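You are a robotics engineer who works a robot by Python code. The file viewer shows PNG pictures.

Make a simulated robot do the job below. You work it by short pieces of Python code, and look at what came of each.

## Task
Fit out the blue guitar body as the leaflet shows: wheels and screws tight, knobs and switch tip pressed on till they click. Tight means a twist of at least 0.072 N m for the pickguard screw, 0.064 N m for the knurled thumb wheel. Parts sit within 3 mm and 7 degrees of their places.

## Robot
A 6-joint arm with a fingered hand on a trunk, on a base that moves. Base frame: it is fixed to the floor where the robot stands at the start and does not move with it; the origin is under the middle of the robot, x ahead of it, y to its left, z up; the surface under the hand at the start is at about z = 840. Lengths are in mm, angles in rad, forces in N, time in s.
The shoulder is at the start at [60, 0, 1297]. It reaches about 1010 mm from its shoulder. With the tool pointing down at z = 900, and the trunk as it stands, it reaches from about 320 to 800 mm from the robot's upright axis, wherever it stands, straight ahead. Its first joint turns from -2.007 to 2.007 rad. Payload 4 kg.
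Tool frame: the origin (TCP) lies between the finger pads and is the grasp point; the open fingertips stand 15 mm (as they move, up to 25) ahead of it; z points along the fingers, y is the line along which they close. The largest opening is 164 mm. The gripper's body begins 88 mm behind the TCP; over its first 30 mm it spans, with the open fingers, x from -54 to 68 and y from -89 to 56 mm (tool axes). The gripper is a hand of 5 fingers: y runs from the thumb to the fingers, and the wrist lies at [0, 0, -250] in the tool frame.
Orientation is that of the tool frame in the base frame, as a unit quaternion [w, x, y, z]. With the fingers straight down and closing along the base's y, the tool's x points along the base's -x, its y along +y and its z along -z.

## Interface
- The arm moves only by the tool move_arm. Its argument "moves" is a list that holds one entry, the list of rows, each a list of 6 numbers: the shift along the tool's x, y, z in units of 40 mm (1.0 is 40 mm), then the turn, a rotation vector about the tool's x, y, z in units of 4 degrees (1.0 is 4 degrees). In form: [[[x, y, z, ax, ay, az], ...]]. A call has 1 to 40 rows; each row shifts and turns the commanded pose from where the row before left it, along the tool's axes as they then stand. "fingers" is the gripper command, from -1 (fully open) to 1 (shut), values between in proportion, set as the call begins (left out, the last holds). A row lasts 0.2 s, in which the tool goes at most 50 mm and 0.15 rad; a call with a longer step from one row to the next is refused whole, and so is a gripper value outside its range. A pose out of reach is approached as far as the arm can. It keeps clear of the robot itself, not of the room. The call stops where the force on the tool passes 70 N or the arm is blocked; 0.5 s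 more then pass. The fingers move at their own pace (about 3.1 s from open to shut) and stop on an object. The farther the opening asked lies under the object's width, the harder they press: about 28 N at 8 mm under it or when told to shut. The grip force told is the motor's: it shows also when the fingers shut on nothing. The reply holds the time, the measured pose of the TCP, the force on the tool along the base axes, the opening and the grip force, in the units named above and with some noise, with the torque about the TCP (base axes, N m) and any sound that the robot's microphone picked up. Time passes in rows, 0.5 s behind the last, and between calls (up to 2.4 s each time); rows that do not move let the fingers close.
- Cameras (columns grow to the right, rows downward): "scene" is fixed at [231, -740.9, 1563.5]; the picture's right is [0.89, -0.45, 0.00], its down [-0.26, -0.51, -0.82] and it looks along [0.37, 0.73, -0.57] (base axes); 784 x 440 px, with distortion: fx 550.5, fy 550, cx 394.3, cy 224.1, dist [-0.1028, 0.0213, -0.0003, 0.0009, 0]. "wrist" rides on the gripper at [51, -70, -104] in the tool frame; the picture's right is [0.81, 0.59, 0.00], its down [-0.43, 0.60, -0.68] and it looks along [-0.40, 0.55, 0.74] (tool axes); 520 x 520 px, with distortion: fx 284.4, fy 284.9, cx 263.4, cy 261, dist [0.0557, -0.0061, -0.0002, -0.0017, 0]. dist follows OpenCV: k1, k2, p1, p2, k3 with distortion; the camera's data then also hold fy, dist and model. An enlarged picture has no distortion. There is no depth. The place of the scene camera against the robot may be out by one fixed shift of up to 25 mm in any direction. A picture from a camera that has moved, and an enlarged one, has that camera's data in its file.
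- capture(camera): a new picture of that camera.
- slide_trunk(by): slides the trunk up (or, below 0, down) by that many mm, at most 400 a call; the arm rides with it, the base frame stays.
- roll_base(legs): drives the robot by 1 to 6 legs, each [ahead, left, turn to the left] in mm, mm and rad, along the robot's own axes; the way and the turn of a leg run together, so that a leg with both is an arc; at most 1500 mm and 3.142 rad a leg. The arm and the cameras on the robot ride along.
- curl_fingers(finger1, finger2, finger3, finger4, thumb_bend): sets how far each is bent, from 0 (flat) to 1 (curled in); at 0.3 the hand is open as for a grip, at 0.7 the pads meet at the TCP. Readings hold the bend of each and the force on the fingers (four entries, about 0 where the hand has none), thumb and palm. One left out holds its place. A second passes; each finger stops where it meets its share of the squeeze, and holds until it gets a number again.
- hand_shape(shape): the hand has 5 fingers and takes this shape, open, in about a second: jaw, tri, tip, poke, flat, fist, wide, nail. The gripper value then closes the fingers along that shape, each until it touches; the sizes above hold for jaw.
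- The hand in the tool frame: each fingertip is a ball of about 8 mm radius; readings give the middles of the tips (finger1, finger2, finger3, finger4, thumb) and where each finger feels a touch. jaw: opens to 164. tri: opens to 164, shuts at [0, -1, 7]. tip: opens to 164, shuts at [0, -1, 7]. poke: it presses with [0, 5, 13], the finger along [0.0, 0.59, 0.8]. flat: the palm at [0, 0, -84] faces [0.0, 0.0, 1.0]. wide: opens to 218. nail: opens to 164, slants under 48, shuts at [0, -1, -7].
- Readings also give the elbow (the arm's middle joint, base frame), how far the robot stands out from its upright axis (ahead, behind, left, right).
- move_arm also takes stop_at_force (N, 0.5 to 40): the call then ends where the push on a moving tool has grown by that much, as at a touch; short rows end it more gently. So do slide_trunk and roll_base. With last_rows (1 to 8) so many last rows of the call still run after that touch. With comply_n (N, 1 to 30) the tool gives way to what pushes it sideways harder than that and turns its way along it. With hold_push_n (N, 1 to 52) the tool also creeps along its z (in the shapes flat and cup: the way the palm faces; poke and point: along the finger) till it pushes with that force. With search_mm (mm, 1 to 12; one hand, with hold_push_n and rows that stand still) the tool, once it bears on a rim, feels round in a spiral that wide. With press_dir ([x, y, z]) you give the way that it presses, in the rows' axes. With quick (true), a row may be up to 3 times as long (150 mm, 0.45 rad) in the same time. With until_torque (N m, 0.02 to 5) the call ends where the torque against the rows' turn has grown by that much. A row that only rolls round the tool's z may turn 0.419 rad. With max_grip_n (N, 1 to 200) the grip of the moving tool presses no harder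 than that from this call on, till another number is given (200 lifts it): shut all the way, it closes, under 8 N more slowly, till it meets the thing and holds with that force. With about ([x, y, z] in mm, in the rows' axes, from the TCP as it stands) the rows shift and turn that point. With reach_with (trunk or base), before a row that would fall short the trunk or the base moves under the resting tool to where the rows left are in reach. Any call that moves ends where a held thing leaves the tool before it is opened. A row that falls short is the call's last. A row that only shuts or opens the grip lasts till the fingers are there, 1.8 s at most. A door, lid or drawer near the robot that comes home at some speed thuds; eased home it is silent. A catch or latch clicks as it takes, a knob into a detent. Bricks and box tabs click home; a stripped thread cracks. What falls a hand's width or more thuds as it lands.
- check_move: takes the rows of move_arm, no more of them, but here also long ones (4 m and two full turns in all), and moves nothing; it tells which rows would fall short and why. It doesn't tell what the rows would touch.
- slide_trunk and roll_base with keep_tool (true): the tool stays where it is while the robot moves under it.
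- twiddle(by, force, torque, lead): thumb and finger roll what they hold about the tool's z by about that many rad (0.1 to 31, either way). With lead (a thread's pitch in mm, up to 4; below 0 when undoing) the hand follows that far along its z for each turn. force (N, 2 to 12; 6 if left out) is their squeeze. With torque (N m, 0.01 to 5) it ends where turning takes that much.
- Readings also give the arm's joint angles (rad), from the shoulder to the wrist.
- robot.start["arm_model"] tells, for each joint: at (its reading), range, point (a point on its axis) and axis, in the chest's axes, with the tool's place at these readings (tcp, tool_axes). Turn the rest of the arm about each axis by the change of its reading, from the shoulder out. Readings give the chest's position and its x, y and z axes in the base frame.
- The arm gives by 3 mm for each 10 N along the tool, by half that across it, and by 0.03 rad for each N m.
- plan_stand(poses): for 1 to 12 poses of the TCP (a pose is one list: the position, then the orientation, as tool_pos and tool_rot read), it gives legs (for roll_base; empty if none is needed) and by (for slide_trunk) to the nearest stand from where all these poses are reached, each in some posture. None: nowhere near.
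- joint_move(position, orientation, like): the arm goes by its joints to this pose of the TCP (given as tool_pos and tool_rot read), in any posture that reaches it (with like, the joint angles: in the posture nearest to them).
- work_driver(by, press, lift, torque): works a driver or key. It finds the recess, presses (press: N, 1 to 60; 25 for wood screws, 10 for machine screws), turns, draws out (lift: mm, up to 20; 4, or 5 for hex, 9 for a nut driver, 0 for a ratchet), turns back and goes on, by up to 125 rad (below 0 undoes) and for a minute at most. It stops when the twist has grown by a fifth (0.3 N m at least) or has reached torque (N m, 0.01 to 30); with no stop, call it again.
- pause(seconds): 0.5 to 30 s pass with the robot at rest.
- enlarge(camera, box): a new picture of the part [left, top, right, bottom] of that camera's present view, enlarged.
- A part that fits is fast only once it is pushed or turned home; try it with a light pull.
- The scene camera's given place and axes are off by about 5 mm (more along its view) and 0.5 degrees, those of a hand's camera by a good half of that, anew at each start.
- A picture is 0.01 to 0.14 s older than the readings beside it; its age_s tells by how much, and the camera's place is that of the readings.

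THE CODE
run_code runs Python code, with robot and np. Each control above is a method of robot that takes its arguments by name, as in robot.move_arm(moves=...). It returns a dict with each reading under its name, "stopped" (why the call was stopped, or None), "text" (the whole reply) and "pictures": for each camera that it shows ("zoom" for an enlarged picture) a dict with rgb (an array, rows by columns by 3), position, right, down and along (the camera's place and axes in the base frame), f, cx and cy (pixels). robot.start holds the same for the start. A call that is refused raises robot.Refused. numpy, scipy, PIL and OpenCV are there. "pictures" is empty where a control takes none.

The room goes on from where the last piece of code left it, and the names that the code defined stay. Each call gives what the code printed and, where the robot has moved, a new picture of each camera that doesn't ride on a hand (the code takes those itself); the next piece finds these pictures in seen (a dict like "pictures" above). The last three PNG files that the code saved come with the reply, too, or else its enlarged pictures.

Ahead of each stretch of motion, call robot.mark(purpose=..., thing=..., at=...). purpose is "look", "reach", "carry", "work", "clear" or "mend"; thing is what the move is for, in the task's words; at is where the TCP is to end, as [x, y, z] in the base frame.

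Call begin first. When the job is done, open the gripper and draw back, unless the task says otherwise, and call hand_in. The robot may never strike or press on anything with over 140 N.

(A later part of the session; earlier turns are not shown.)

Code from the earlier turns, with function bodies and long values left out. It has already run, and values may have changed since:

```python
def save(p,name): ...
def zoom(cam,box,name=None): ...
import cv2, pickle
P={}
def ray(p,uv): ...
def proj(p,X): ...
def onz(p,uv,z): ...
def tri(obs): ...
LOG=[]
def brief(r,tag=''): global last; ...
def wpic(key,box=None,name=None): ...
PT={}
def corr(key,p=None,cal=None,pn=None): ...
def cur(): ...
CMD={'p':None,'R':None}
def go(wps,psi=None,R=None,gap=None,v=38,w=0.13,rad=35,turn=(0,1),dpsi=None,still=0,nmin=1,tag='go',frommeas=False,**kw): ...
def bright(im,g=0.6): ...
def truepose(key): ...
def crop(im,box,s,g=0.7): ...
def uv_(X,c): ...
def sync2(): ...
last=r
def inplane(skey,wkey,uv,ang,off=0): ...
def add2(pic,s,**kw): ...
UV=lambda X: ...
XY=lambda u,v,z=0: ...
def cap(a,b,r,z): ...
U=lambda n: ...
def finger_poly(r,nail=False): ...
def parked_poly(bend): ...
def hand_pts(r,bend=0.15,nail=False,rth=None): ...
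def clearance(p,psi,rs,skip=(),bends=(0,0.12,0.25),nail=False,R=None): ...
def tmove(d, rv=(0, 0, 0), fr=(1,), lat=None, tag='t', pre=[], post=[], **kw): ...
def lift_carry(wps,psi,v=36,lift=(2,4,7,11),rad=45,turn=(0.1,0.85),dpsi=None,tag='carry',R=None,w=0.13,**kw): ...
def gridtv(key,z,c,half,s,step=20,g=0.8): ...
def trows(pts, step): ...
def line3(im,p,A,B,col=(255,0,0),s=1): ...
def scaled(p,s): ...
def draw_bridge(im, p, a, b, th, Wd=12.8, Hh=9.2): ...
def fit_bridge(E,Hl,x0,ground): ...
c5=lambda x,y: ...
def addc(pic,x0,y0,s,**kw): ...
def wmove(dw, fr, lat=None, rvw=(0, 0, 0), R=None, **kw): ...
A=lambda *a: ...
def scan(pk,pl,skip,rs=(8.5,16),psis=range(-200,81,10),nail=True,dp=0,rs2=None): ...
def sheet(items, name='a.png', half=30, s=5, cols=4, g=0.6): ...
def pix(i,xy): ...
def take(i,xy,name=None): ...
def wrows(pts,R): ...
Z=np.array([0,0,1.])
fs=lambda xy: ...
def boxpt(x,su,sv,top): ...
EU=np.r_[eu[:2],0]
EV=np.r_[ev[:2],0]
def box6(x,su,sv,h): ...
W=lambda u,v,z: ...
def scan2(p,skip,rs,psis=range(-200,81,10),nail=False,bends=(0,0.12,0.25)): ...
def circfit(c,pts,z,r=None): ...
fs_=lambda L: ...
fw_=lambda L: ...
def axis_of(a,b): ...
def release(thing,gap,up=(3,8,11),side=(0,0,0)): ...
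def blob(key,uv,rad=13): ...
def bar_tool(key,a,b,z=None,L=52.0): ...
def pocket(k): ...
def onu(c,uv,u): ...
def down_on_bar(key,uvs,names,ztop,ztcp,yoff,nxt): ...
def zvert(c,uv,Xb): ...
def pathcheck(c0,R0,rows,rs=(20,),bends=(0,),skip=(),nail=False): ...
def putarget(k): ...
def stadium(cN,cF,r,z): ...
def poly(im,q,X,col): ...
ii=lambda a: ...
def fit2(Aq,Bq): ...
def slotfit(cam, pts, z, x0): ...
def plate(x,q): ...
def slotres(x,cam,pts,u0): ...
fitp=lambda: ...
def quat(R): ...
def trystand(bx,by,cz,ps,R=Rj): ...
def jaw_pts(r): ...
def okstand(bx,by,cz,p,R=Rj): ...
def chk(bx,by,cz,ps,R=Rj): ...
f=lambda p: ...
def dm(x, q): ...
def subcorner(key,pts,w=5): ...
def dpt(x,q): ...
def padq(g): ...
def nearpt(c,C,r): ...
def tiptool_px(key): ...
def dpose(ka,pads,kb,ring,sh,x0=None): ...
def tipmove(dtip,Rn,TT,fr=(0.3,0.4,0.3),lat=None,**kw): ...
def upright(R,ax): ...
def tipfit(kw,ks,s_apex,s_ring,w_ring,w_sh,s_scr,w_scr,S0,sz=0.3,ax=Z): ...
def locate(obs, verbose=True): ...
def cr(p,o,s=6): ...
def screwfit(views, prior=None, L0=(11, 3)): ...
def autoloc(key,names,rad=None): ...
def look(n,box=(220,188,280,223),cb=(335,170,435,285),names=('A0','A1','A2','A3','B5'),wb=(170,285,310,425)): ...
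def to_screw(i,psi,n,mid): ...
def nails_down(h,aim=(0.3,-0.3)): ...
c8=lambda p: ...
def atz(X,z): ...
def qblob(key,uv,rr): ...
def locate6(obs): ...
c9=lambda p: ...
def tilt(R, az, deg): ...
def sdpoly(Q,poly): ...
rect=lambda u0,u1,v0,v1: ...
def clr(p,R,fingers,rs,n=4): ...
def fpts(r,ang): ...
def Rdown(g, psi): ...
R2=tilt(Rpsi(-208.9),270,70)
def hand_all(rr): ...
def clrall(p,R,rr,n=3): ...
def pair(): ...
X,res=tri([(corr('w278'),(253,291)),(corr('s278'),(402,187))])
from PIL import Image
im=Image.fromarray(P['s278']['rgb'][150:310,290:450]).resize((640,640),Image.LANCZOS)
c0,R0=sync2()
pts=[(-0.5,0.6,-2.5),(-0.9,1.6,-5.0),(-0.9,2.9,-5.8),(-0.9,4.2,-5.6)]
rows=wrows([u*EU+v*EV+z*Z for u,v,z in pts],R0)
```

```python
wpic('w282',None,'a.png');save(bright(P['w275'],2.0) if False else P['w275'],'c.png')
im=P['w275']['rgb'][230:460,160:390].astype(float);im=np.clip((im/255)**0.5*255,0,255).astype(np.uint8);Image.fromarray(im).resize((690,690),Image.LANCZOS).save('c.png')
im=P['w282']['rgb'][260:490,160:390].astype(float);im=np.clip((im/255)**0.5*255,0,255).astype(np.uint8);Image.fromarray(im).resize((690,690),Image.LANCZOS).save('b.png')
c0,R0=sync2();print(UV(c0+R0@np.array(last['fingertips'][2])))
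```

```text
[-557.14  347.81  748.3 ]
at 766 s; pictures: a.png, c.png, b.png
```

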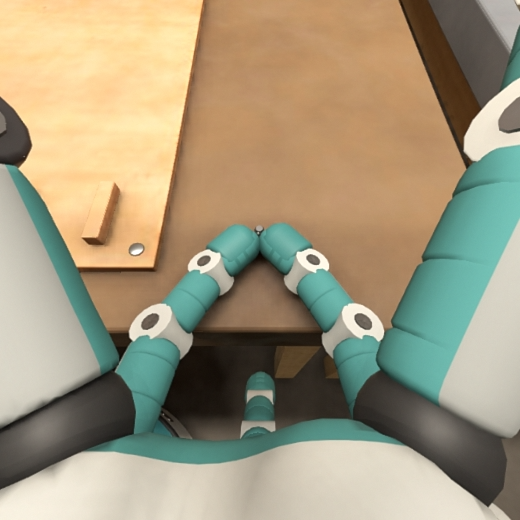

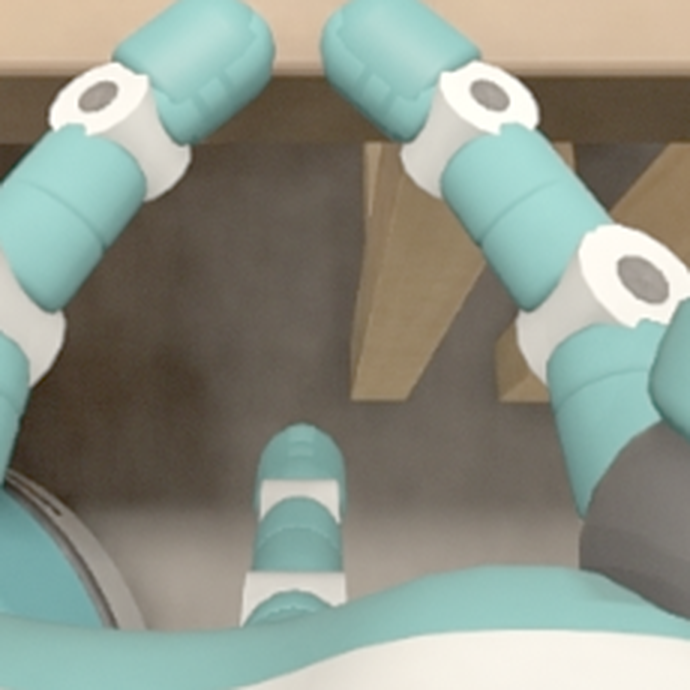

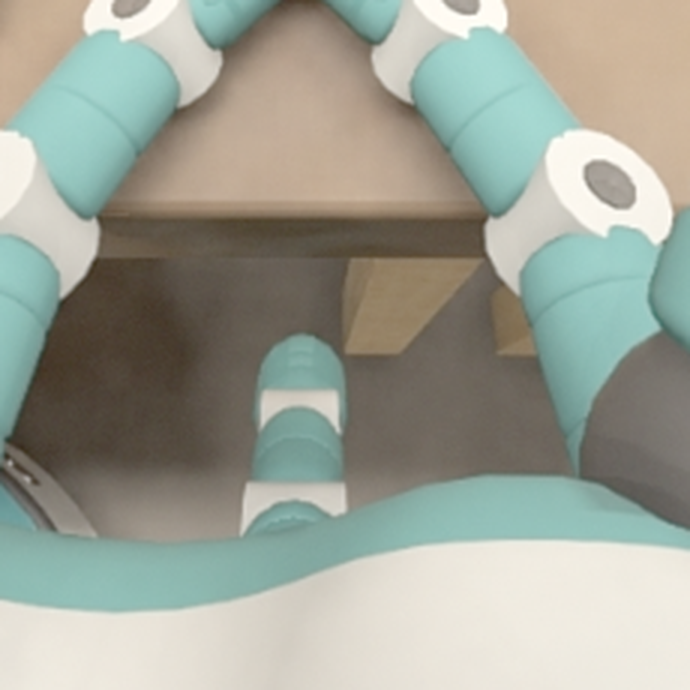

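```python
def onv(c,uv,v):
    d=ray(c,uv);o=np.array(c['position']);return o+d*((v-o@EV)/(d@EV))
print(UV(onv(corr('w275'),(260,277.5),362.5)),UV(onv(corr('w275'),(260,254.5),362.5)),UV(onv(corr('w282'),(260,345.7),362.5)),UV(onv(corr('w282'),(260,332),362.5)))
print('leg foot',UV(onz(corr('w275'),(277,363),0)),UV(onz(corr('w275'),(296,363),0)))
c0,R0=sync2()
def slabclr(p,R,zb=797):
    X,rad,N=hand_all(dict(f1=120,f2=9,f3=120,f4=9,th=120));Wp=X@R.T+p;out={}
    dv=np.maximum(0,362.5-Wp@EV);dz=np.maximum(0,np.maximum(Wp[:,2]-837.7,zb-Wp[:,2]));d=np.hypot(dv,dz)-rad
    for nm in set(N): out[nm]=round(float(d[[i for i,x in enumerate(N) if x==nm]].min()),1)
    return out
print(slabclr(c0,R0),slabclr(c0+19*EV+4*Z,R0),slabclr(c0+14*EV-4*Z,R0))
```

```text
[-555.26  362.5   803.1 ] [-555.91  362.5   835.53] [-556.66  362.5   801.41] [-556.94  362.5   834.07]
leg foot [-594.05  420.82    0.  ] [-655.85  421.28    0.  ]
{'palm': 60.9, 'f3': 28.8, 'f1': 79.1, 'th': 78.9, 'f4': 4.8, 'f2': 4.9, 'cam': 120.2} {'palm': 44.6, 'f3': 10.2, 'f1': 77.4, 'th': 77.2, 'f4': 8.8, 'f2': 8.9, 'cam': 120.1} {'palm': 46.4, 'f3': 18.4, 'f1': 70.7, 'th': 70.5, 'f4': 0.8, 'f2': 0.9, 'cam': 113.1}
at 766 s; pictures: none, as the robot has not moved
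```

```python
c0,R0=sync2()
pts=[(0,0.7,1.4),(0,1.7,2.7),(0,3.0,3.8),(0,4.5,4.6),(0,6.2,5.1),(0,8.0,5.3)]
rows=wrows([u*EU+v*EV+z*Z for u,v,z in pts],R0)
robot.mark(purpose='mend',thing='dropped pickguard screw',at=[float(a) for a in c0+18*EV+4*Z])
CMD['p']=None
r=brief(robot.move_arm(moves=[rows]),'topple')
m=pair()
wpic('w283',(230,210,290,280),'a.png');P['s283']=zoom('scene',(478,390,518,414),'b.png')
```

```text
topple t 767.2 pos [602.5, -332.8, 860.9] psi 179.7 zaxis [0.851, 0.396, -0.345] F [0.7, 1.0, 0.4] T [0.03, -0.01, -0.01] gap 123.9 grip 0.0 ff [0.0, 0.0, 0.0, 0.0, 0.0, 0.0] stopped None
    > joints allow a turn about the tool's z of: [3.491, -2.269]
f2 [-563.79  409.61  856.41] f4 [-548.37  409.45  856.2 ] mid [-556.08  409.53  856.31] dist 15.4 [0.01, 0.7, 0.0, 0.7, 0.0]
at 767 s; pictures: scene, a.png, b.png
```

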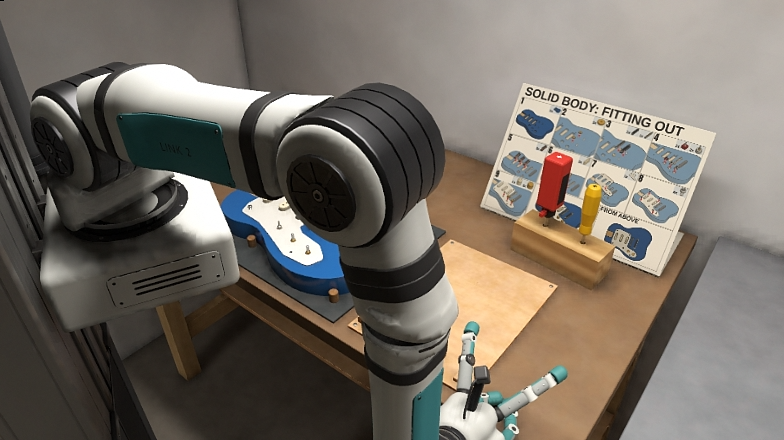

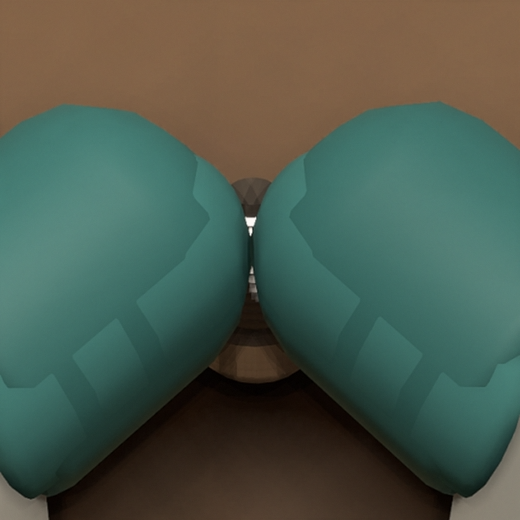

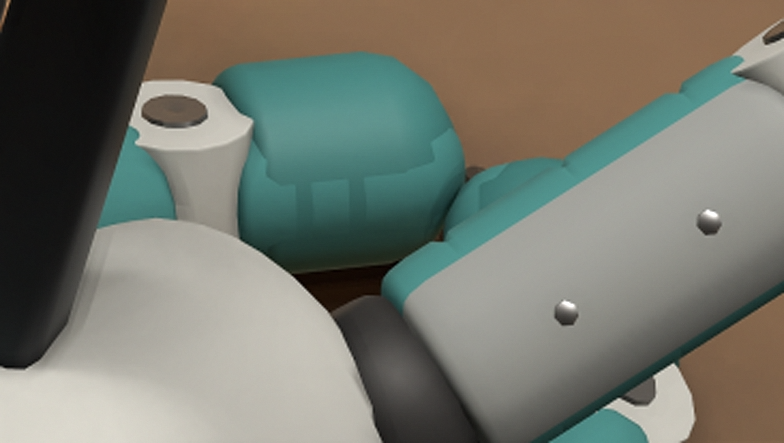

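```python
c0,R0=sync2()
pts=[(0,1.5,0),(0,3,-0.1),(0,4.5,-0.4),(0,6,-0.9),(0,7.5,-1.5),(0,9,-2.1),(0,10.5,-2.8),(0,12,-3.6)]
print(slabclr(c0+12*EV-3*Z,R0))
rows=wrows([u*EU+v*EV+z*Z for u,v,z in pts],R0)
CMD['p']=None
r=brief(robot.move_arm(moves=[rows]),'topple')
m=pair()
wpic('w284',(220,210,300,300),'a.png');P['s284']=zoom('scene',(478,386,526,414),'b.png')
```

```text
{'palm': 43.2, 'f3': 9.9, 'f1': 76.0, 'th': 75.8, 'f4': 7.5, 'f2': 7.5, 'cam': 118.8}
topple t 769.2 pos [613.3, -328.7, 858.4] psi -180.0 zaxis [0.851, 0.398, -0.343] F [-0.5, -0.1, 0.0] T [0.02, 0.01, -0.02] gap 123.9 grip 0.4 ff [0.0, 0.7, 0.1, 0.4, 0.1, 0.0] stopped None
    > touch: [-, [-1.4, 7.8, 8.7], -, [-6.6, 4.2, 7.5], -]
    > joints allow a turn about the tool's z of: [3.491, -2.269]
f2 [-564.61  421.11  853.04] f4 [-548.92  420.93  853.92] mid [-556.76  421.02  853.48] dist 15.7 [0.01, 0.7, 0.0, 0.7, 0.0]
at 769 s; pictures: scene, a.png, b.png
```

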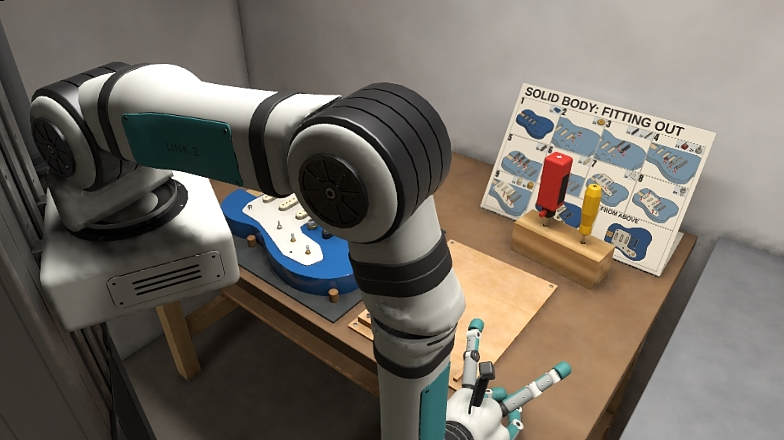

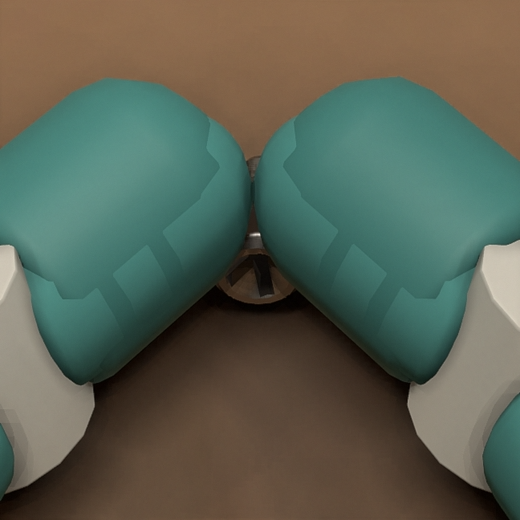

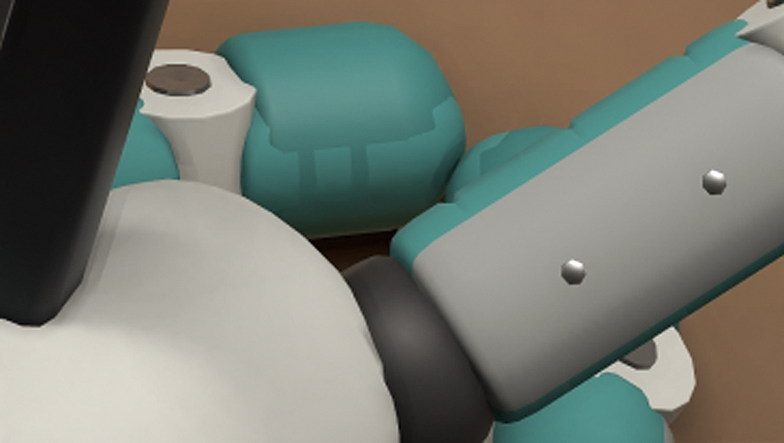

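```python
brief(robot.curl_fingers(finger2=0.672,finger4=0.672),'part')
m=pair()
wpic('w285',(225,215,295,285),'a.png');P['s285']=zoom('scene',(484,390,520,411),'b.png')
```

```text
part t 770.1 pos [613.3, -328.4, 858.1] psi -180.0 zaxis [0.851, 0.398, -0.343] F [0.5, 0.6, -0.3] T [0.0, 0.03, 0.0] gap 123.9 grip 0.1 ff [0.0, 0.0, 0.1, 0.0, 0.0, 0.0] stopped None
    > mean force: [-0.14, -0.45, 0.31]
f2 [-570.51  421.81  851.42] f4 [-542.55  421.59  851.58] mid [-556.53  421.7   851.5 ] dist 28.0 [0.01, 0.67, 0.0, 0.66, 0.0]
at 770 s; pictures: scene, a.png, b.png
```

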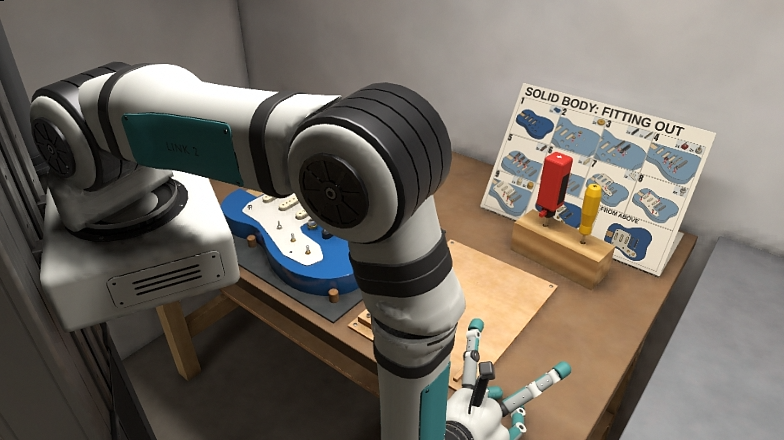

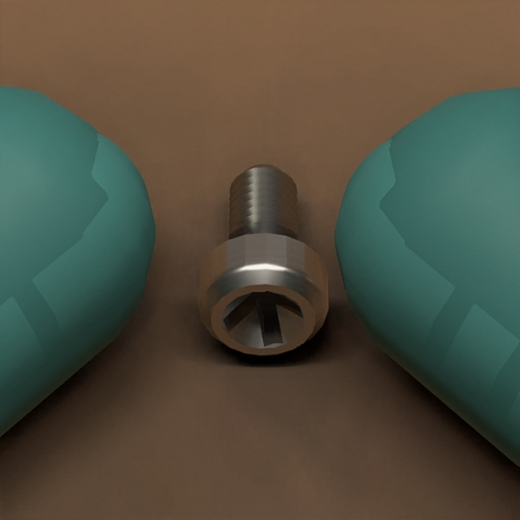

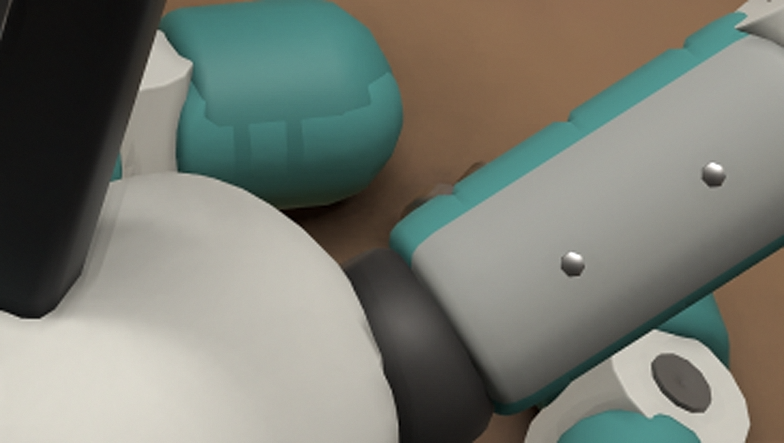

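```python
c=corr('w285')
f=c['f'];
hc=onz(c,(263,284),842.2);face=onz(c,(264,321),842.6);tipx=onz(c,(264,180),840.3)
print('head',UV(hc),'face',UV(face),'tip',UV(tipx),'dist',np.linalg.norm(hc-c['position']),'head dia',131*np.linalg.norm(hc-c['position'])/f)
for z in(849,850,851.5):print('balls',UV(onz(c,(155,232),z)),UV(onz(c,(336,240),z)))
print(UV(truepose('w285')[0]),UV(cur()[0]))
```

```text
head [-557.19  421.94  842.2 ] face [-557.3   418.78  842.6 ] tip [-557.16  431.72  840.3 ] dist 149.47918797314102 head dia 9.255021091067904
balls [-549.91  422.17  849.  ] [-562.18  421.63  849.  ]
balls [-549.98  421.58  850.  ] [-562.15  421.05  850.  ]
balls [-550.08  420.71  851.5 ] [-562.11  420.18  851.5 ]
[-555.41  417.19  856.48] [-557.55  416.08  858.1 ]
at 770 s; pictures: none, as the robot has not moved
```

```python
c0,R0=sync2()
robot.mark(purpose='mend',thing='dropped pickguard screw',at=[float(a) for a in c0-1.1*EU-5*Z])
pts=[(-0.6,0.1,-0.7),(-1.2,0.2,-1.5),(-1.2,0.2,-2.5),(-1.2,0.2,-3.3),(-1.2,0.2,-4.0),(-1.2,0.2,-4.6),(-1.2,0.2,-5.2),(-1.2,0.2,-5.8)]
rows=wrows([u*EU+v*EV+z*Z for u,v,z in pts],R0)
CMD['p']=None
r=brief(robot.move_arm(moves=[rows],stop_at_force=1.6,max_grip_n=10),'down')
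m=pair()
wpic('w286',(225,205,295,275),'a.png');P['s286']=zoom('scene',(484,390,520,411),'b.png')
```

```text
down t 771.7 pos [613.8, -328.7, 854.6] psi -180.0 zaxis [0.851, 0.398, -0.343] F [1.8, -0.5, 2.6] T [0.06, 0.07, 0.0] gap 123.9 grip 1.3 ff [0.1, 0.9, 0.0, 1.9, 0.0, 0.0] stopped stopped in row 6: the force on the tool changed by as much as was asked; the commanded pose now lies on the row's line, as far along as the tool got
    > touch: [-, [12.4, 30.4, -5.3], -, [-35.0, -3.0, -4.5], -]
    > joints allow a turn about the tool's z of: [3.491, -2.269]
    > stopped in row 6: the force on the tool changed by as much as was asked; the commanded pose now lies on the row's line, as far along as the tool got
f2 [-570.79  422.16  847.07] f4 [-544.88  421.35  848.27] mid [-557.84  421.75  847.67] dist 26.0 [0.01, 0.67, 0.0, 0.67, 0.0]
at 772 s; pictures: scene, a.png, b.png
```

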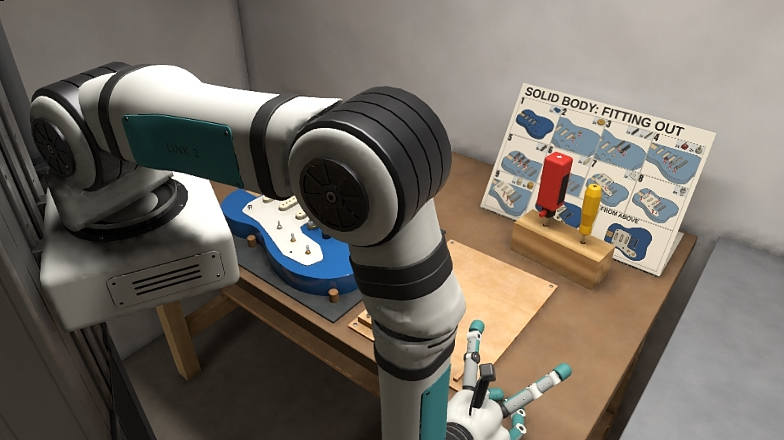

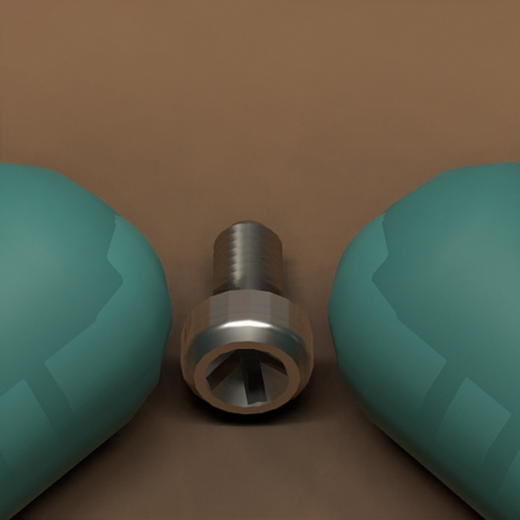

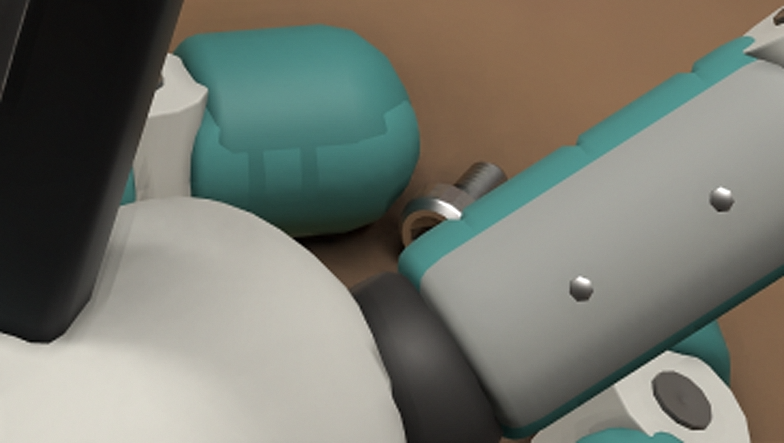

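```python
robot.mark(purpose='mend',thing='dropped pickguard screw',at=[float(a) for a in cur()[0]])
brief(robot.curl_fingers(finger2=0.715,finger4=0.715),'pinch')
m=pair()
wpic('w287',(225,205,295,275),'a.png');P['s287']=zoom('scene',(484,390,520,411),'b.png')
```

```text
pinch t 772.7 pos [613.5, -328.9, 854.3] psi -180.0 zaxis [0.851, 0.398, -0.343] F [-0.2, -0.4, 1.7] T [0.07, 0.02, 0.02] gap 123.9 grip 1.5 ff [0.0, 0.9, 0.0, 1.7, 0.0, 0.1] stopped None
    > mean force: [0.01, 0.38, 1.95]
    > touch: [-, [0.5, 8.2, 8.4], -, [-8.0, 2.2, 8.2], -]
f2 [-568.31  421.79  846.65] f4 [-546.53  422.    848.33] mid [-557.42  421.89  847.49] dist 21.8 [0.01, 0.68, 0.0, 0.68, 0.0]
at 773 s; pictures: scene, a.png, b.png
```

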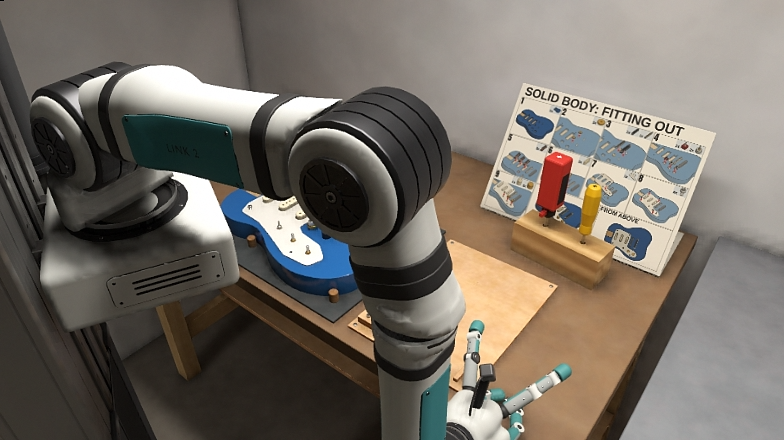

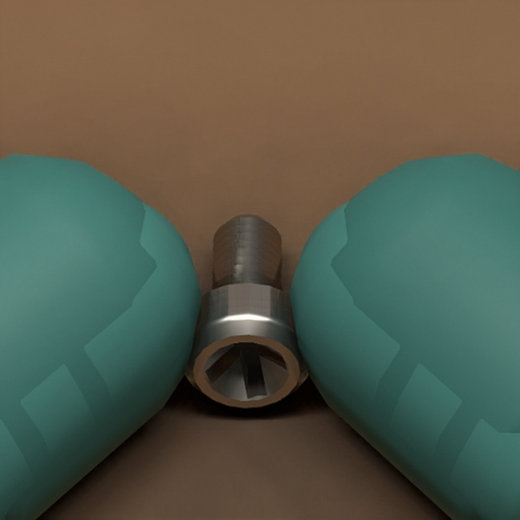

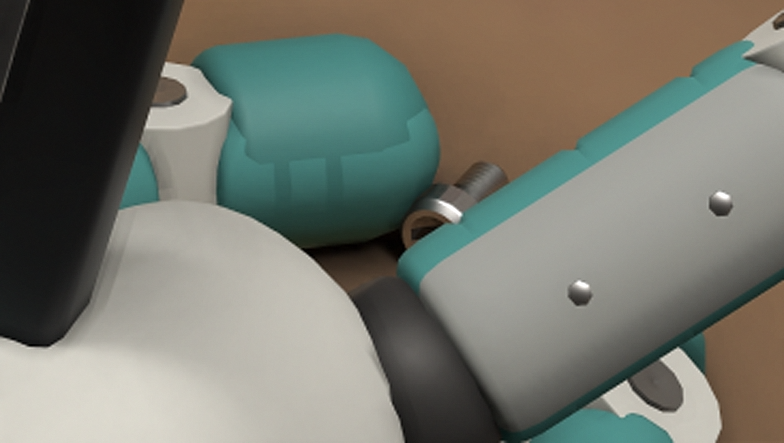

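```python
c0,R0=sync2()
robot.mark(purpose='mend',thing='dropped pickguard screw',at=[float(a) for a in c0+5*Z])
pts=[(0,0,0.6),(0,0,1.2),(0,0,2.0),(0,-0.2,3.0),(0,-0.6,4.2),(0,-1,5.5)]
rows=wrows([u*EU+v*EV+z*Z for u,v,z in pts],R0)
CMD['p']=None
r=brief(robot.move_arm(moves=[rows]),'test lift')
m=pair()
wpic('w288',(225,205,295,275),'a.png');P['s288']=zoom('scene',(484,388,520,409),'b.png')
```

```text
test lift t 774.8 pos [612.3, -329.3, 859.5] psi -180.0 zaxis [0.851, 0.398, -0.343] F [0.1, 0.6, 0.0] T [0.0, 0.0, -0.01] gap 123.9 grip 1.3 ff [0.0, 0.9, 0.0, 1.4, 0.0, 0.0] stopped stopped in row 6: the held thing left the tool; the commanded pose is now the measured one
    > touch: [-, [-1.9, 8.9, 7.6], -, [-6.7, 6.6, 8.4], -]
    > joints allow a turn about the tool's z of: [3.491, -2.269]
    > stopped in row 6: the held thing left the tool; the commanded pose is now the measured one
f2 [-564.71  420.81  853.45] f4 [-550.66  420.51  851.45] mid [-557.69  420.66  852.45] dist 14.2 [0.01, 0.69, 0.0, 0.69, 0.0]
at 775 s; pictures: scene, a.png, b.png
```

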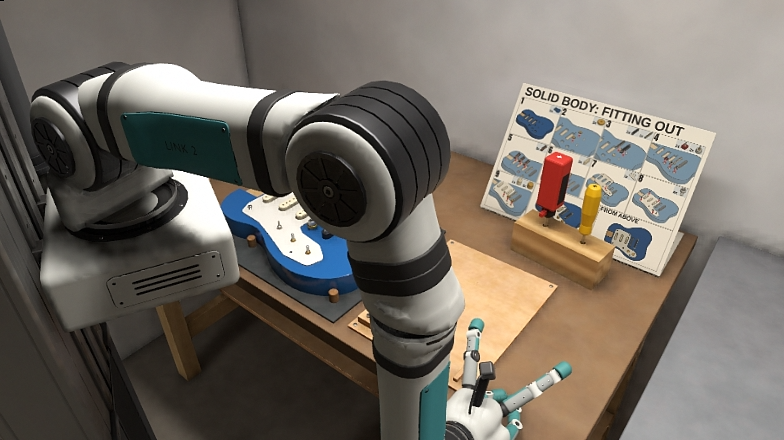

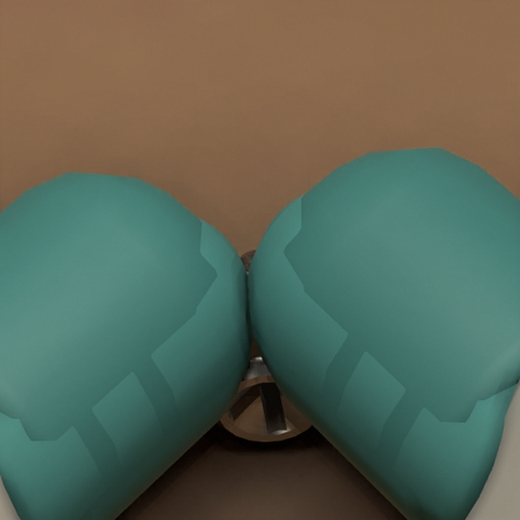

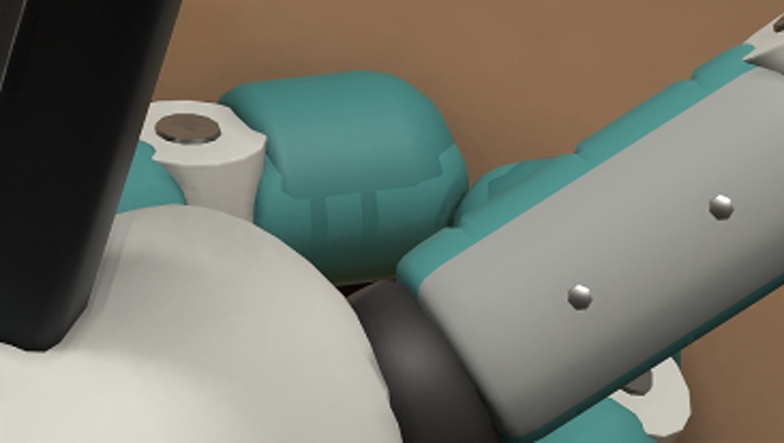

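```python
brief(robot.curl_fingers(finger2=0.66,finger4=0.66),'part')
wpic('w289',(225,215,295,285),'a.png')
print(len(LOG))
for i,(tag,r) in enumerate(LOG):
    t=r.get('text','')
    if r.get('shape')=='nail' or (i>0 and 'screw' in tag):
        tl=[l for l in t.split('\n') if l.startswith('touch')]
        if tl: print(i,tag,r['t'],'gap',r['finger_gap'],'ff',r['finger forces'],'\n    tips',[r['fingertips'][k] for k in(1,2,4)],'\n   ',tl[0])
```

```text
part t 776.0 pos [612.4, -329.5, 859.3] psi -180.0 zaxis [0.851, 0.398, -0.343] F [-0.5, 0.1, -0.3] T [0.03, 0.01, -0.02] gap 123.9 grip 0.0 ff [0.1, 0.0, 0.0, 0.0, 0.1, 0.1] stopped None
    > mean force: [0.1, 0.04, 0.11]
310
5 hold 11.5 gap 17.2 ff [0.1, 3.9, 2.4, 0.6, 5.2, 0.0] 
    tips [[9.7, 14.2, -6.9], [-10.1, 11.8, -8.1], [-0.3, -15.5, -7.7]] 
    touch: [-, [8.7, 8.0, -6.8], [-6.6, 7.1, -8.1], [-104.2, -32.2, 3.7], [1.1, -11.6, -7.8]]
6 carry 16.7 gap 16.9 ff [0.1, 5.2, 1.0, 0.0, 6.0, 0.0] 
    tips [[9.7, 14.2, -6.9], [-10.6, 13.7, -7.4], [-0.7, -16.0, -7.8]] 
    touch: [-, [7.6, 8.1, -6.7], [-6.6, 7.2, -6.4], -, [1.6, -11.0, -8.4]]
7 go 18.2 gap 16.7 ff [0.1, 4.6, 1.2, 0.0, 5.5, 0.2] 
    tips [[9.7, 14.2, -6.9], [-10.1, 12.3, -7.2], [0.1, -16.5, -7.3]] 
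    touch: [-, [8.3, 8.2, -7.3], [-6.3, 6.9, -7.7], -, [2.4, -10.8, -7.1]]
8 go 21.0 gap 16.7 ff [0.0, 4.7, 1.3, 0.2, 5.8, 0.0] 
    tips [[10.4, 12.4, -6.8], [-9.3, 12.3, -7.3], [0.1, -16.5, -7.3]] 
    touch: [-, [8.9, 8.1, -6.6], [-6.3, 6.9, -6.8], -, [2.5, -12.6, -7.3]]
9 go 22.7 gap 17.1 ff [1.6, 5.2, 2.0, 1.4, 7.3, 0.1] 
    tips [[11.4, 12.5, -6.7], [-9.4, 12.2, -8.3], [1.0, -16.6, -8.2]] 
    touch: [[92.0, -31.0, 4.9], [8.4, 8.1, -6.9], [-5.7, 7.4, -8.4], [-101.1, -33.2, 5.6], [2.0, -11.6, -7.9]]
10 hold 23.8 gap 28.0 ff [0.5, 0.1, 0.1, 0.3, 0.0, 0.0] 
    tips [[14.8, 18.4, -6.9], [-13.7, 17.0, -7.0], [0.6, -21.7, -6.6]] 
    touch: [[92.4, -32.1, 4.5], -, -, [-101.8, -32.8, 6.2], -]
13 twiddle 39.5 gap 25.6 ff [2.0, 0.0, 0.1, 0.1, 0.0, 0.0] 
    tips [[12.2, 18.2, -6.7], [-11.7, 17.1, -7.6], [0.3, -20.5, -8.1]] 
    touch: [[91.1, -27.5, 8.0], -, -, -, -]
16 go 47.7 gap 40.3 ff [1.3, 0.1, 0.0, 0.0, 0.0, 0.1] 
    tips [[15.8, 21.0, -8.8], [-15.3, 21.7, -8.3], [0.0, -26.8, -8.3]] 
    touch: [[108.0, -35.1, 0.0], -, -, -, -]
17 hold 48.8 gap 14.6 ff [0.0, 0.0, 4.0, 0.1, 4.6, 0.1] 
    tips [[9.1, 11.6, -6.8], [-10.6, 14.3, -5.9], [0.0, -16.2, -5.4]] 
    touch: [-, -, [-9.3, 8.8, 0.0], -, [-3.7, -11.7, -0.3]]
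18 centre 51.0 gap 27.0 ff [0.0, 0.0, 0.7, 0.0, 0.5, 0.1] 
    tips [[13.6, 18.0, -8.1], [-13.5, 18.0, -6.4], [0.1, -21.6, -6.7]] 
    touch: [-, -, [-12.3, 18.1, 1.5], -, [0.4, -21.3, 0.2]]
19 hold 51.7 gap 15.5 ff [0.0, 1.8, 2.4, 0.0, 2.4, 0.0] 
    tips [[9.9, 13.4, -7.5], [-10.2, 14.1, -6.8], [0.4, -15.7, -7.2]] 
    touch: [-, [6.7, 8.2, -3.0], [-8.1, 9.2, -3.1], -, [-1.0, -11.6, -3.8]]
20 lift 53.4 gap 15.6 ff [0.0, 1.7, 2.9, 0.0, 4.5, 0.0] 
    tips [[9.0, 13.8, -8.4], [-8.4, 12.9, -6.8], [0.4, -15.7, -7.2]] 
    touch: [-, [8.3, 6.9, -1.8], [-6.6, 9.2, -0.4], -, [-1.6, -10.7, -0.5]]
21 go 58.1 gap 16.3 ff [0.1, 1.9, 3.7, 0.0, 5.6, 0.1] 
    tips [[10.2, 13.0, -8.1], [-10.1, 13.6, -7.3], [-0.5, -15.7, -7.6]] 
    touch: [-, [7.9, 6.6, -0.8], [-6.8, 8.7, -1.3], -, [-2.1, -10.8, -0.9]]
22 go 60.2 gap 15.6 ff [0.1, 0.6, 2.8, 0.0, 3.8, 0.1] 
    tips [[9.3, 12.5, -7.3], [-10.1, 13.6, -7.3], [1.2, -15.1, -8.1]] 
    touch: [-, [8.5, 7.8, -0.6], [-7.0, 9.0, 0.5], -, [-1.9, -9.9, -1.3]]
23 down 62.0 gap 16.0 ff [0.1, 1.2, 2.5, 0.0, 3.4, 0.0] 
    tips [[9.3, 13.1, -9.1], [-10.1, 13.6, -7.3], [0.3, -15.7, -7.3]] 
    touch: [-, [9.5, 5.7, -1.1], [-6.1, 9.4, -1.5], -, [-1.8, -11.2, -0.4]]
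86 scoop 221.4 gap 36.1 ff [0.0, 0.1, 0.0, 0.0, 0.7, 0.1] 
    tips [[16.0, 21.4, -7.1], [-14.5, 21.1, -7.4], [0.0, -25.2, -7.2]] 
    touch: [-, -, -, -, [0.8, -21.2, -1.3]]
88 set 225.6 gap 35.6 ff [0.0, 0.7, 0.0, 0.1, 0.0, 0.1] 
    tips [[15.6, 21.3, -7.1], [-14.5, 21.1, -7.4], [0.3, -26.0, -8.1]] 
    touch: [-, [22.4, 20.1, -8.2], -, -, -]
89 close 227.1 gap 10.8 ff [0.0, 3.4, 3.2, 0.0, 5.6, 0.0] 
    tips [[7.0, 9.8, -7.3], [-8.0, 11.8, -7.3], [-0.3, -13.8, -7.4]] 
    touch: [-, [6.4, 5.2, -3.8], [-7.8, 4.5, -3.7], -, [0.0, -9.6, -6.0]]
94 scoop 239.1 gap 36.3 ff [0.1, 0.1, 0.0, 0.0, 0.4, 0.0] 
    tips [[15.2, 20.9, -7.1], [-15.4, 20.9, -8.3], [-0.4, -25.5, -8.0]] 
    touch: [-, -, -, -, [0.4, -20.5, -2.1]]
99 close 248.3 gap 10.4 ff [0.2, 3.9, 3.6, 0.7, 6.0, 0.0] 
    tips [[6.5, 10.3, -6.9], [-6.6, 11.0, -8.0], [0.1, -14.1, -8.0]] 
    touch: [-, [5.3, 4.1, -3.2], [-6.0, 4.5, -4.2], [-102.8, -33.9, 4.1], [0.2, -8.6, -4.5]]
104 open 261.4 gap 35.3 ff [0.0, 2.1, 0.3, 0.0, 0.0, 0.1] 
    tips [[15.4, 23.2, -8.0], [-13.5, 19.6, -8.2], [-0.1, -24.3, -7.5]] 
    touch: [-, [23.4, 24.9, -5.5], -, -, -]
107 close 266.5 gap 13.8 ff [2.3, 3.2, 2.7, 3.2, 5.7, 0.0] 
    tips [[7.9, 10.5, -8.0], [-7.7, 11.5, -8.6], [0.1, -13.6, -9.0]] 
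    touch: [[108.2, -35.1, -0.5], [6.5, 5.2, -8.8], [-7.8, 6.4, -8.2], [-107.8, -35.1, 0.6], [-0.5, -8.3, -8.0]]
127 pinch 307.9 gap 0.4 ff [0.0, 3.5, 3.2, 0.0, 6.1, 0.0] 
    tips [[6.1, 6.8, -6.7], [-5.9, 7.0, -7.2], [-0.5, -6.4, -8.0]] 
    touch: [-, [1.2, 3.2, -2.7], [-2.0, 3.3, -3.4], -, [0.4, -2.3, -4.2]]
131 press 313.3 gap 29.7 ff [0.8, 0.1, 0.0, 0.0, 0.1, 0.0] 
    tips [[13.1, 18.1, -7.0], [-12.9, 17.9, -6.7], [0.2, -22.9, -7.6]] 
    touch: [[112.3, -36.1, -1.2], -, -, -, -]
133 press 316.4 gap 29.7 ff [4.6, 0.1, 0.0, 0.0, 0.0, 0.1] 
    tips [[13.1, 18.1, -7.0], [-12.9, 17.9, -6.7], [0.2, -22.9, -7.6]] 
    touch: [[116.4, -38.8, -7.4], -, -, -, -]
134 press 317.9 gap 29.7 ff [3.8, 0.0, 0.0, 0.0, 0.1, 0.0] 
    tips [[13.1, 18.1, -7.0], [-12.9, 17.9, -6.7], [0.2, -22.9, -7.6]] 
    touch: [[115.4, -37.7, -6.5], -, -, -, -]
137 roll 325.1 gap 29.7 ff [0.0, 0.0, 0.1, 1.0, 0.1, 0.1] 
    tips [[13.1, 18.1, -7.0], [-12.9, 17.9, -6.7], [0.2, -22.9, -7.6]] 
    touch: [-, -, -, [-111.9, -35.9, -5.6], -]
229 to screw 530.7 gap 44.1 ff [25.8, 20.5, 20.5, 23.7, 29.9, 5.7] 
    tips [[17.1, 24.5, 6.3], [-17.0, 24.2, 5.8], [-0.2, -27.4, 4.7]] 
    touch: [[21.9, -8.2, 4.0], [17.4, 20.3, 5.8], [-16.2, 20.0, 5.3], [-19.6, -8.0, 5.3], [-0.2, -21.6, 5.0]]
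240 nails down 658.2 gap 18.7 ff [0.0, 0.2, 0.7, 0.0, 1.1, 0.1] 
    tips [[10.0, 14.0, -7.3], [-9.5, 13.6, -7.2], [0.3, -16.4, -7.0]] 
    touch: [-, -, [-7.9, 12.1, -0.1], -, [-0.1, -17.2, -0.5]]
241 pinch 659.3 gap 3.6 ff [0.1, 0.0, 4.5, 0.1, 5.0, 0.0] 
    tips [[7.3, 8.5, -6.9], [-6.9, 7.0, -7.4], [0.2, -9.7, -7.0]] 
    touch: [-, -, [-1.8, 3.3, -1.7], -, [-0.3, -4.6, -2.7]]
242 lift 661.0 gap 3.6 ff [0.0, 0.0, 4.5, 0.0, 3.3, 0.1] 
    tips [[6.0, 5.8, -8.3], [-6.2, 7.2, -7.9], [-0.2, -9.6, -8.3]] 
    touch: [-, -, [-1.9, 5.1, -2.0], -, [-0.4, -3.3, 0.5]]
252 pinch 679.6 gap 6.8 ff [0.0, 0.0, 1.7, 0.0, 0.9, 0.0] 
    tips [[10.1, 12.4, -6.3], [-4.4, 7.3, -6.6], [-0.2, -10.9, -7.6]] 
    touch: [-, -, [-2.0, 3.1, -2.5], -, [0.8, -4.7, -2.6]]
254 centre 681.6 gap 5.2 ff [0.0, 0.1, 5.2, 0.0, 4.5, 0.1] 
    tips [[6.4, 7.8, -7.4], [-5.7, 7.1, -8.3], [0.4, -11.0, -7.9]] 
    touch: [-, -, [-1.6, 4.3, -2.8], -, [0.9, -4.9, -2.3]]
255 lift 683.3 gap 4.7 ff [0.1, 2.7, 4.2, 0.0, 3.2, 0.1] 
    tips [[5.4, 7.4, -7.2], [-5.7, 7.1, -8.3], [0.4, -10.0, -8.0]] 
    touch: [-, [2.6, 5.2, -2.1], [-0.7, 4.1, -2.5], -, [0.8, -5.6, -1.7]]
263 pinch 701.6 gap 3.4 ff [0.0, 3.7, 7.7, 0.0, 6.0, 0.1] 
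    tips [[6.6, 7.4, -6.8], [-6.2, 7.4, -7.8], [0.0, -10.7, -8.0]] 
    touch: [-, [0.7, 4.3, -3.3], [-1.5, 3.9, -2.4], -, [0.2, -4.6, -1.4]]
at 776 s; pictures: scene, a.png
```

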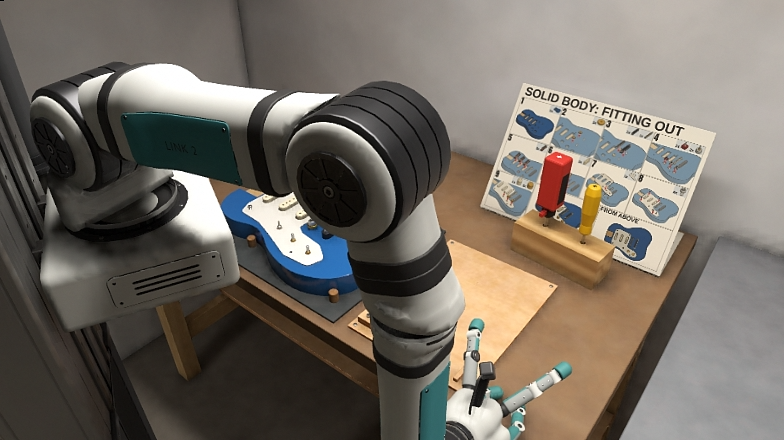

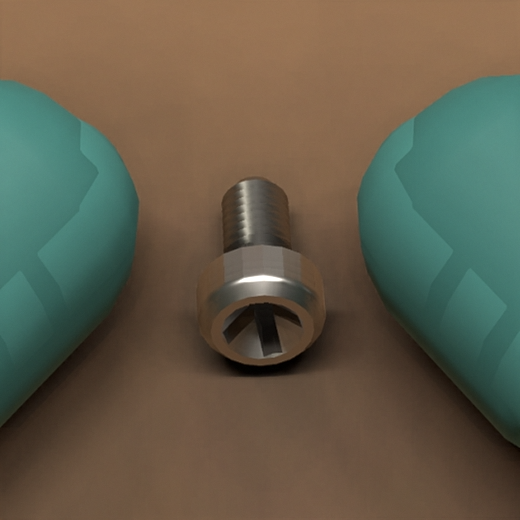

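```python
def best_views(X,n=6,cam='w',kmin=0):
    out=[]
    for k,p in P.items():
        if k[0]!=cam or 'rgb' not in p: continue
        try:
            c=corr(k);d=np.array(X)-c['position']
            if d@np.array(c['along'])<20: continue
            uv=proj(c,X);h,w=p['rgb'].shape[:2]
            if 20<uv[0]<w-20 and 20<uv[1]<h-20: out.append((c['f']/np.linalg.norm(d),k,uv))
        except Exception as e: pass
    return sorted(out,key=lambda x:-x[0])[:n]
def tiles(X,views,half=9,name='a.png',sz=260):
    ims=[]
    for s,k,uv in views:
        h=half*s;im=Image.fromarray(P[k]['rgb']).transform((sz,sz),Image.EXTENT,(uv[0]-h,uv[1]-h,uv[0]+h,uv[1]+h),Image.BICUBIC)
        from PIL import ImageDraw
        ImageDraw.Draw(im).text((3,3),k,fill=(255,0,0));ims.append(np.array(im))
    while len(ims)%4: ims.append(np.zeros_like(ims[0]))
    Image.fromarray(np.vstack([np.hstack(ims[i:i+4]) for i in range(0,len(ims),4)])).save(name)
v=[]
for n in['t_NL','t_FR','t_FL','t_NR']: v+=best_views(PT[n],3)
tiles(None,v,name='a.png')
v=[]
for n in['sc2','sc3','sc4']: v+=best_views(np.r_[PT[n][:2],858.6],4)
tiles(None,v,name='b.png')
print([UV(PT['sc%d'%i]) for i in range(1,5)])
```

```text
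[array([-279.44,  420.11,  863.2 ]), array([-313.49,  419.76,  863.2 ]), array([-347.53,  419.84,  863.2 ]), array([-381.2,  420.9,  863.2])]
at 776 s; pictures: a.png, b.png
```

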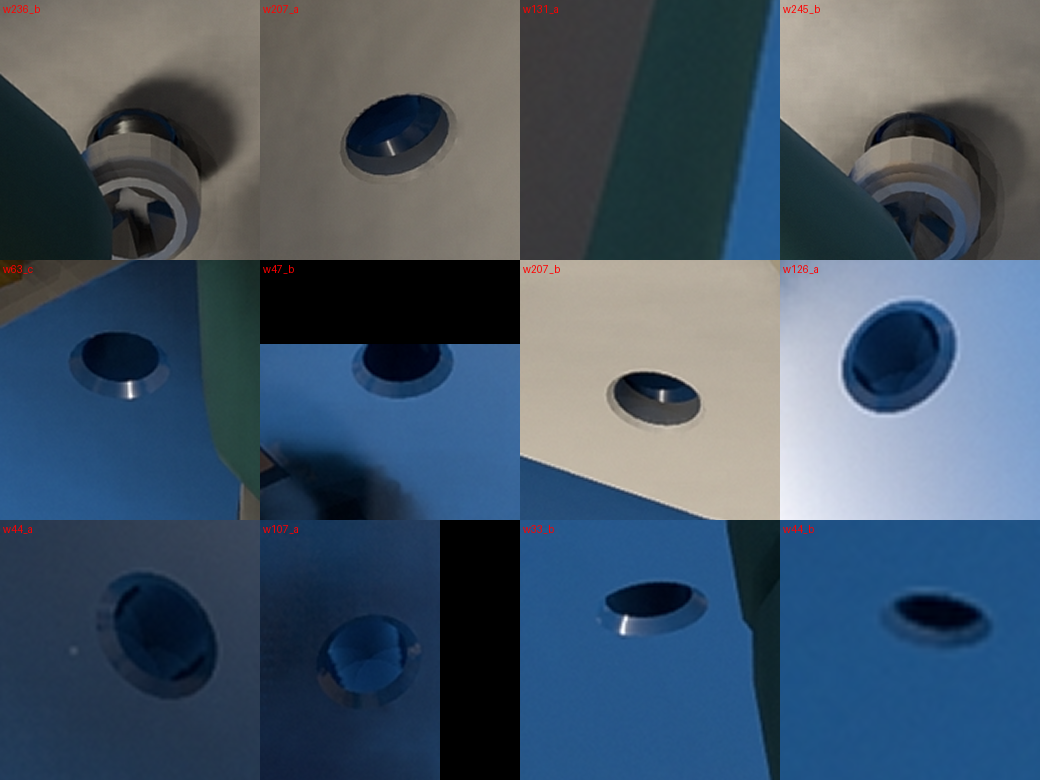

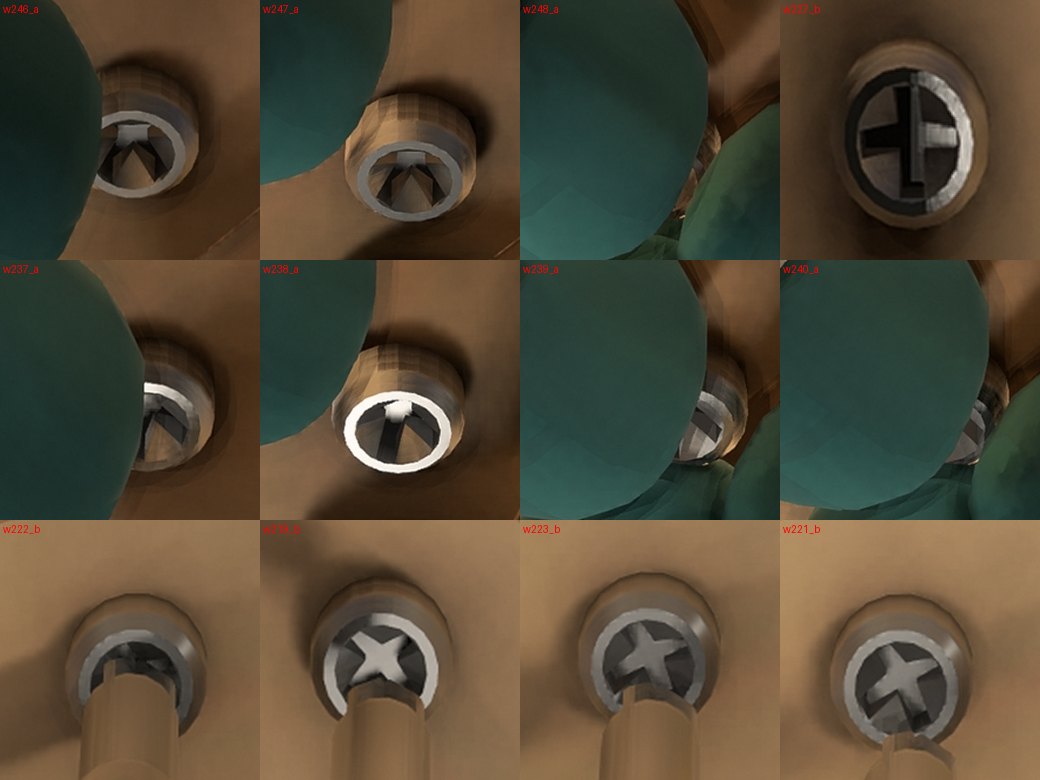

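```python
ks=[k for k in P if k[0]=='s' and 'rgb' in P[k]]
import re
num=lambda k:int(re.findall(r'\d+',k)[0]) if re.findall(r'\d+',k) else -1
cand=[]
for k in P:
    if num(k)<205 or 'rgb' not in P[k]: continue
    c=corr(k);h,w=P[k]['rgb'].shape[:2];ok=True
    for n in['t_FL','t_NR']:
        d=PT[n]-c['position']
        uv=proj(c,PT[n]);ok&=bool(d@np.array(c['along'])>20 and 0<uv[0]<w and 0<uv[1]<h)
    if ok: cand.append((k,round(c['f'])))
print(cand)
def rect(key,u0,u1,v0,v1,z,s=3):
    uu,vv=np.meshgrid(np.arange(u1,u0,-1/s),np.arange(v1,v0,-1/s));X=uu.reshape(-1,1)*EU+vv.reshape(-1,1)*EV+z*Z
    uv=proj(corr(key),X).astype(np.float32).reshape(uu.shape+(2,));return cv2.remap(P[key]['rgb'],uv[...,0],uv[...,1],cv2.INTER_CUBIC)
```

```text
[('s213', 3279), ('w231', 284), ('s253', 2206)]
at 776 s; pictures: none, as the robot has not moved
```

```python
from PIL import ImageDraw
for key,nm in(('s213','a.png'),('w231','b.png')):
    im=Image.fromarray(rect(key,-130,180,400,660,891.3,3));d=ImageDraw.Draw(im)
    for u in range(-120,181,20): d.line([((180-u)*3,0),((180-u)*3,8)],fill=(255,0,0));d.text(((180-u)*3+2,8),str(u),fill=(255,0,0))
    for v in range(400,661,20): d.line([(0,(660-v)*3),(8,(660-v)*3)],fill=(255,0,0));d.text((10,(660-v)*3-5),str(v),fill=(255,0,0))
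    im.save(nm)
```

```text
at 776 s; pictures: a.png, b.png
```

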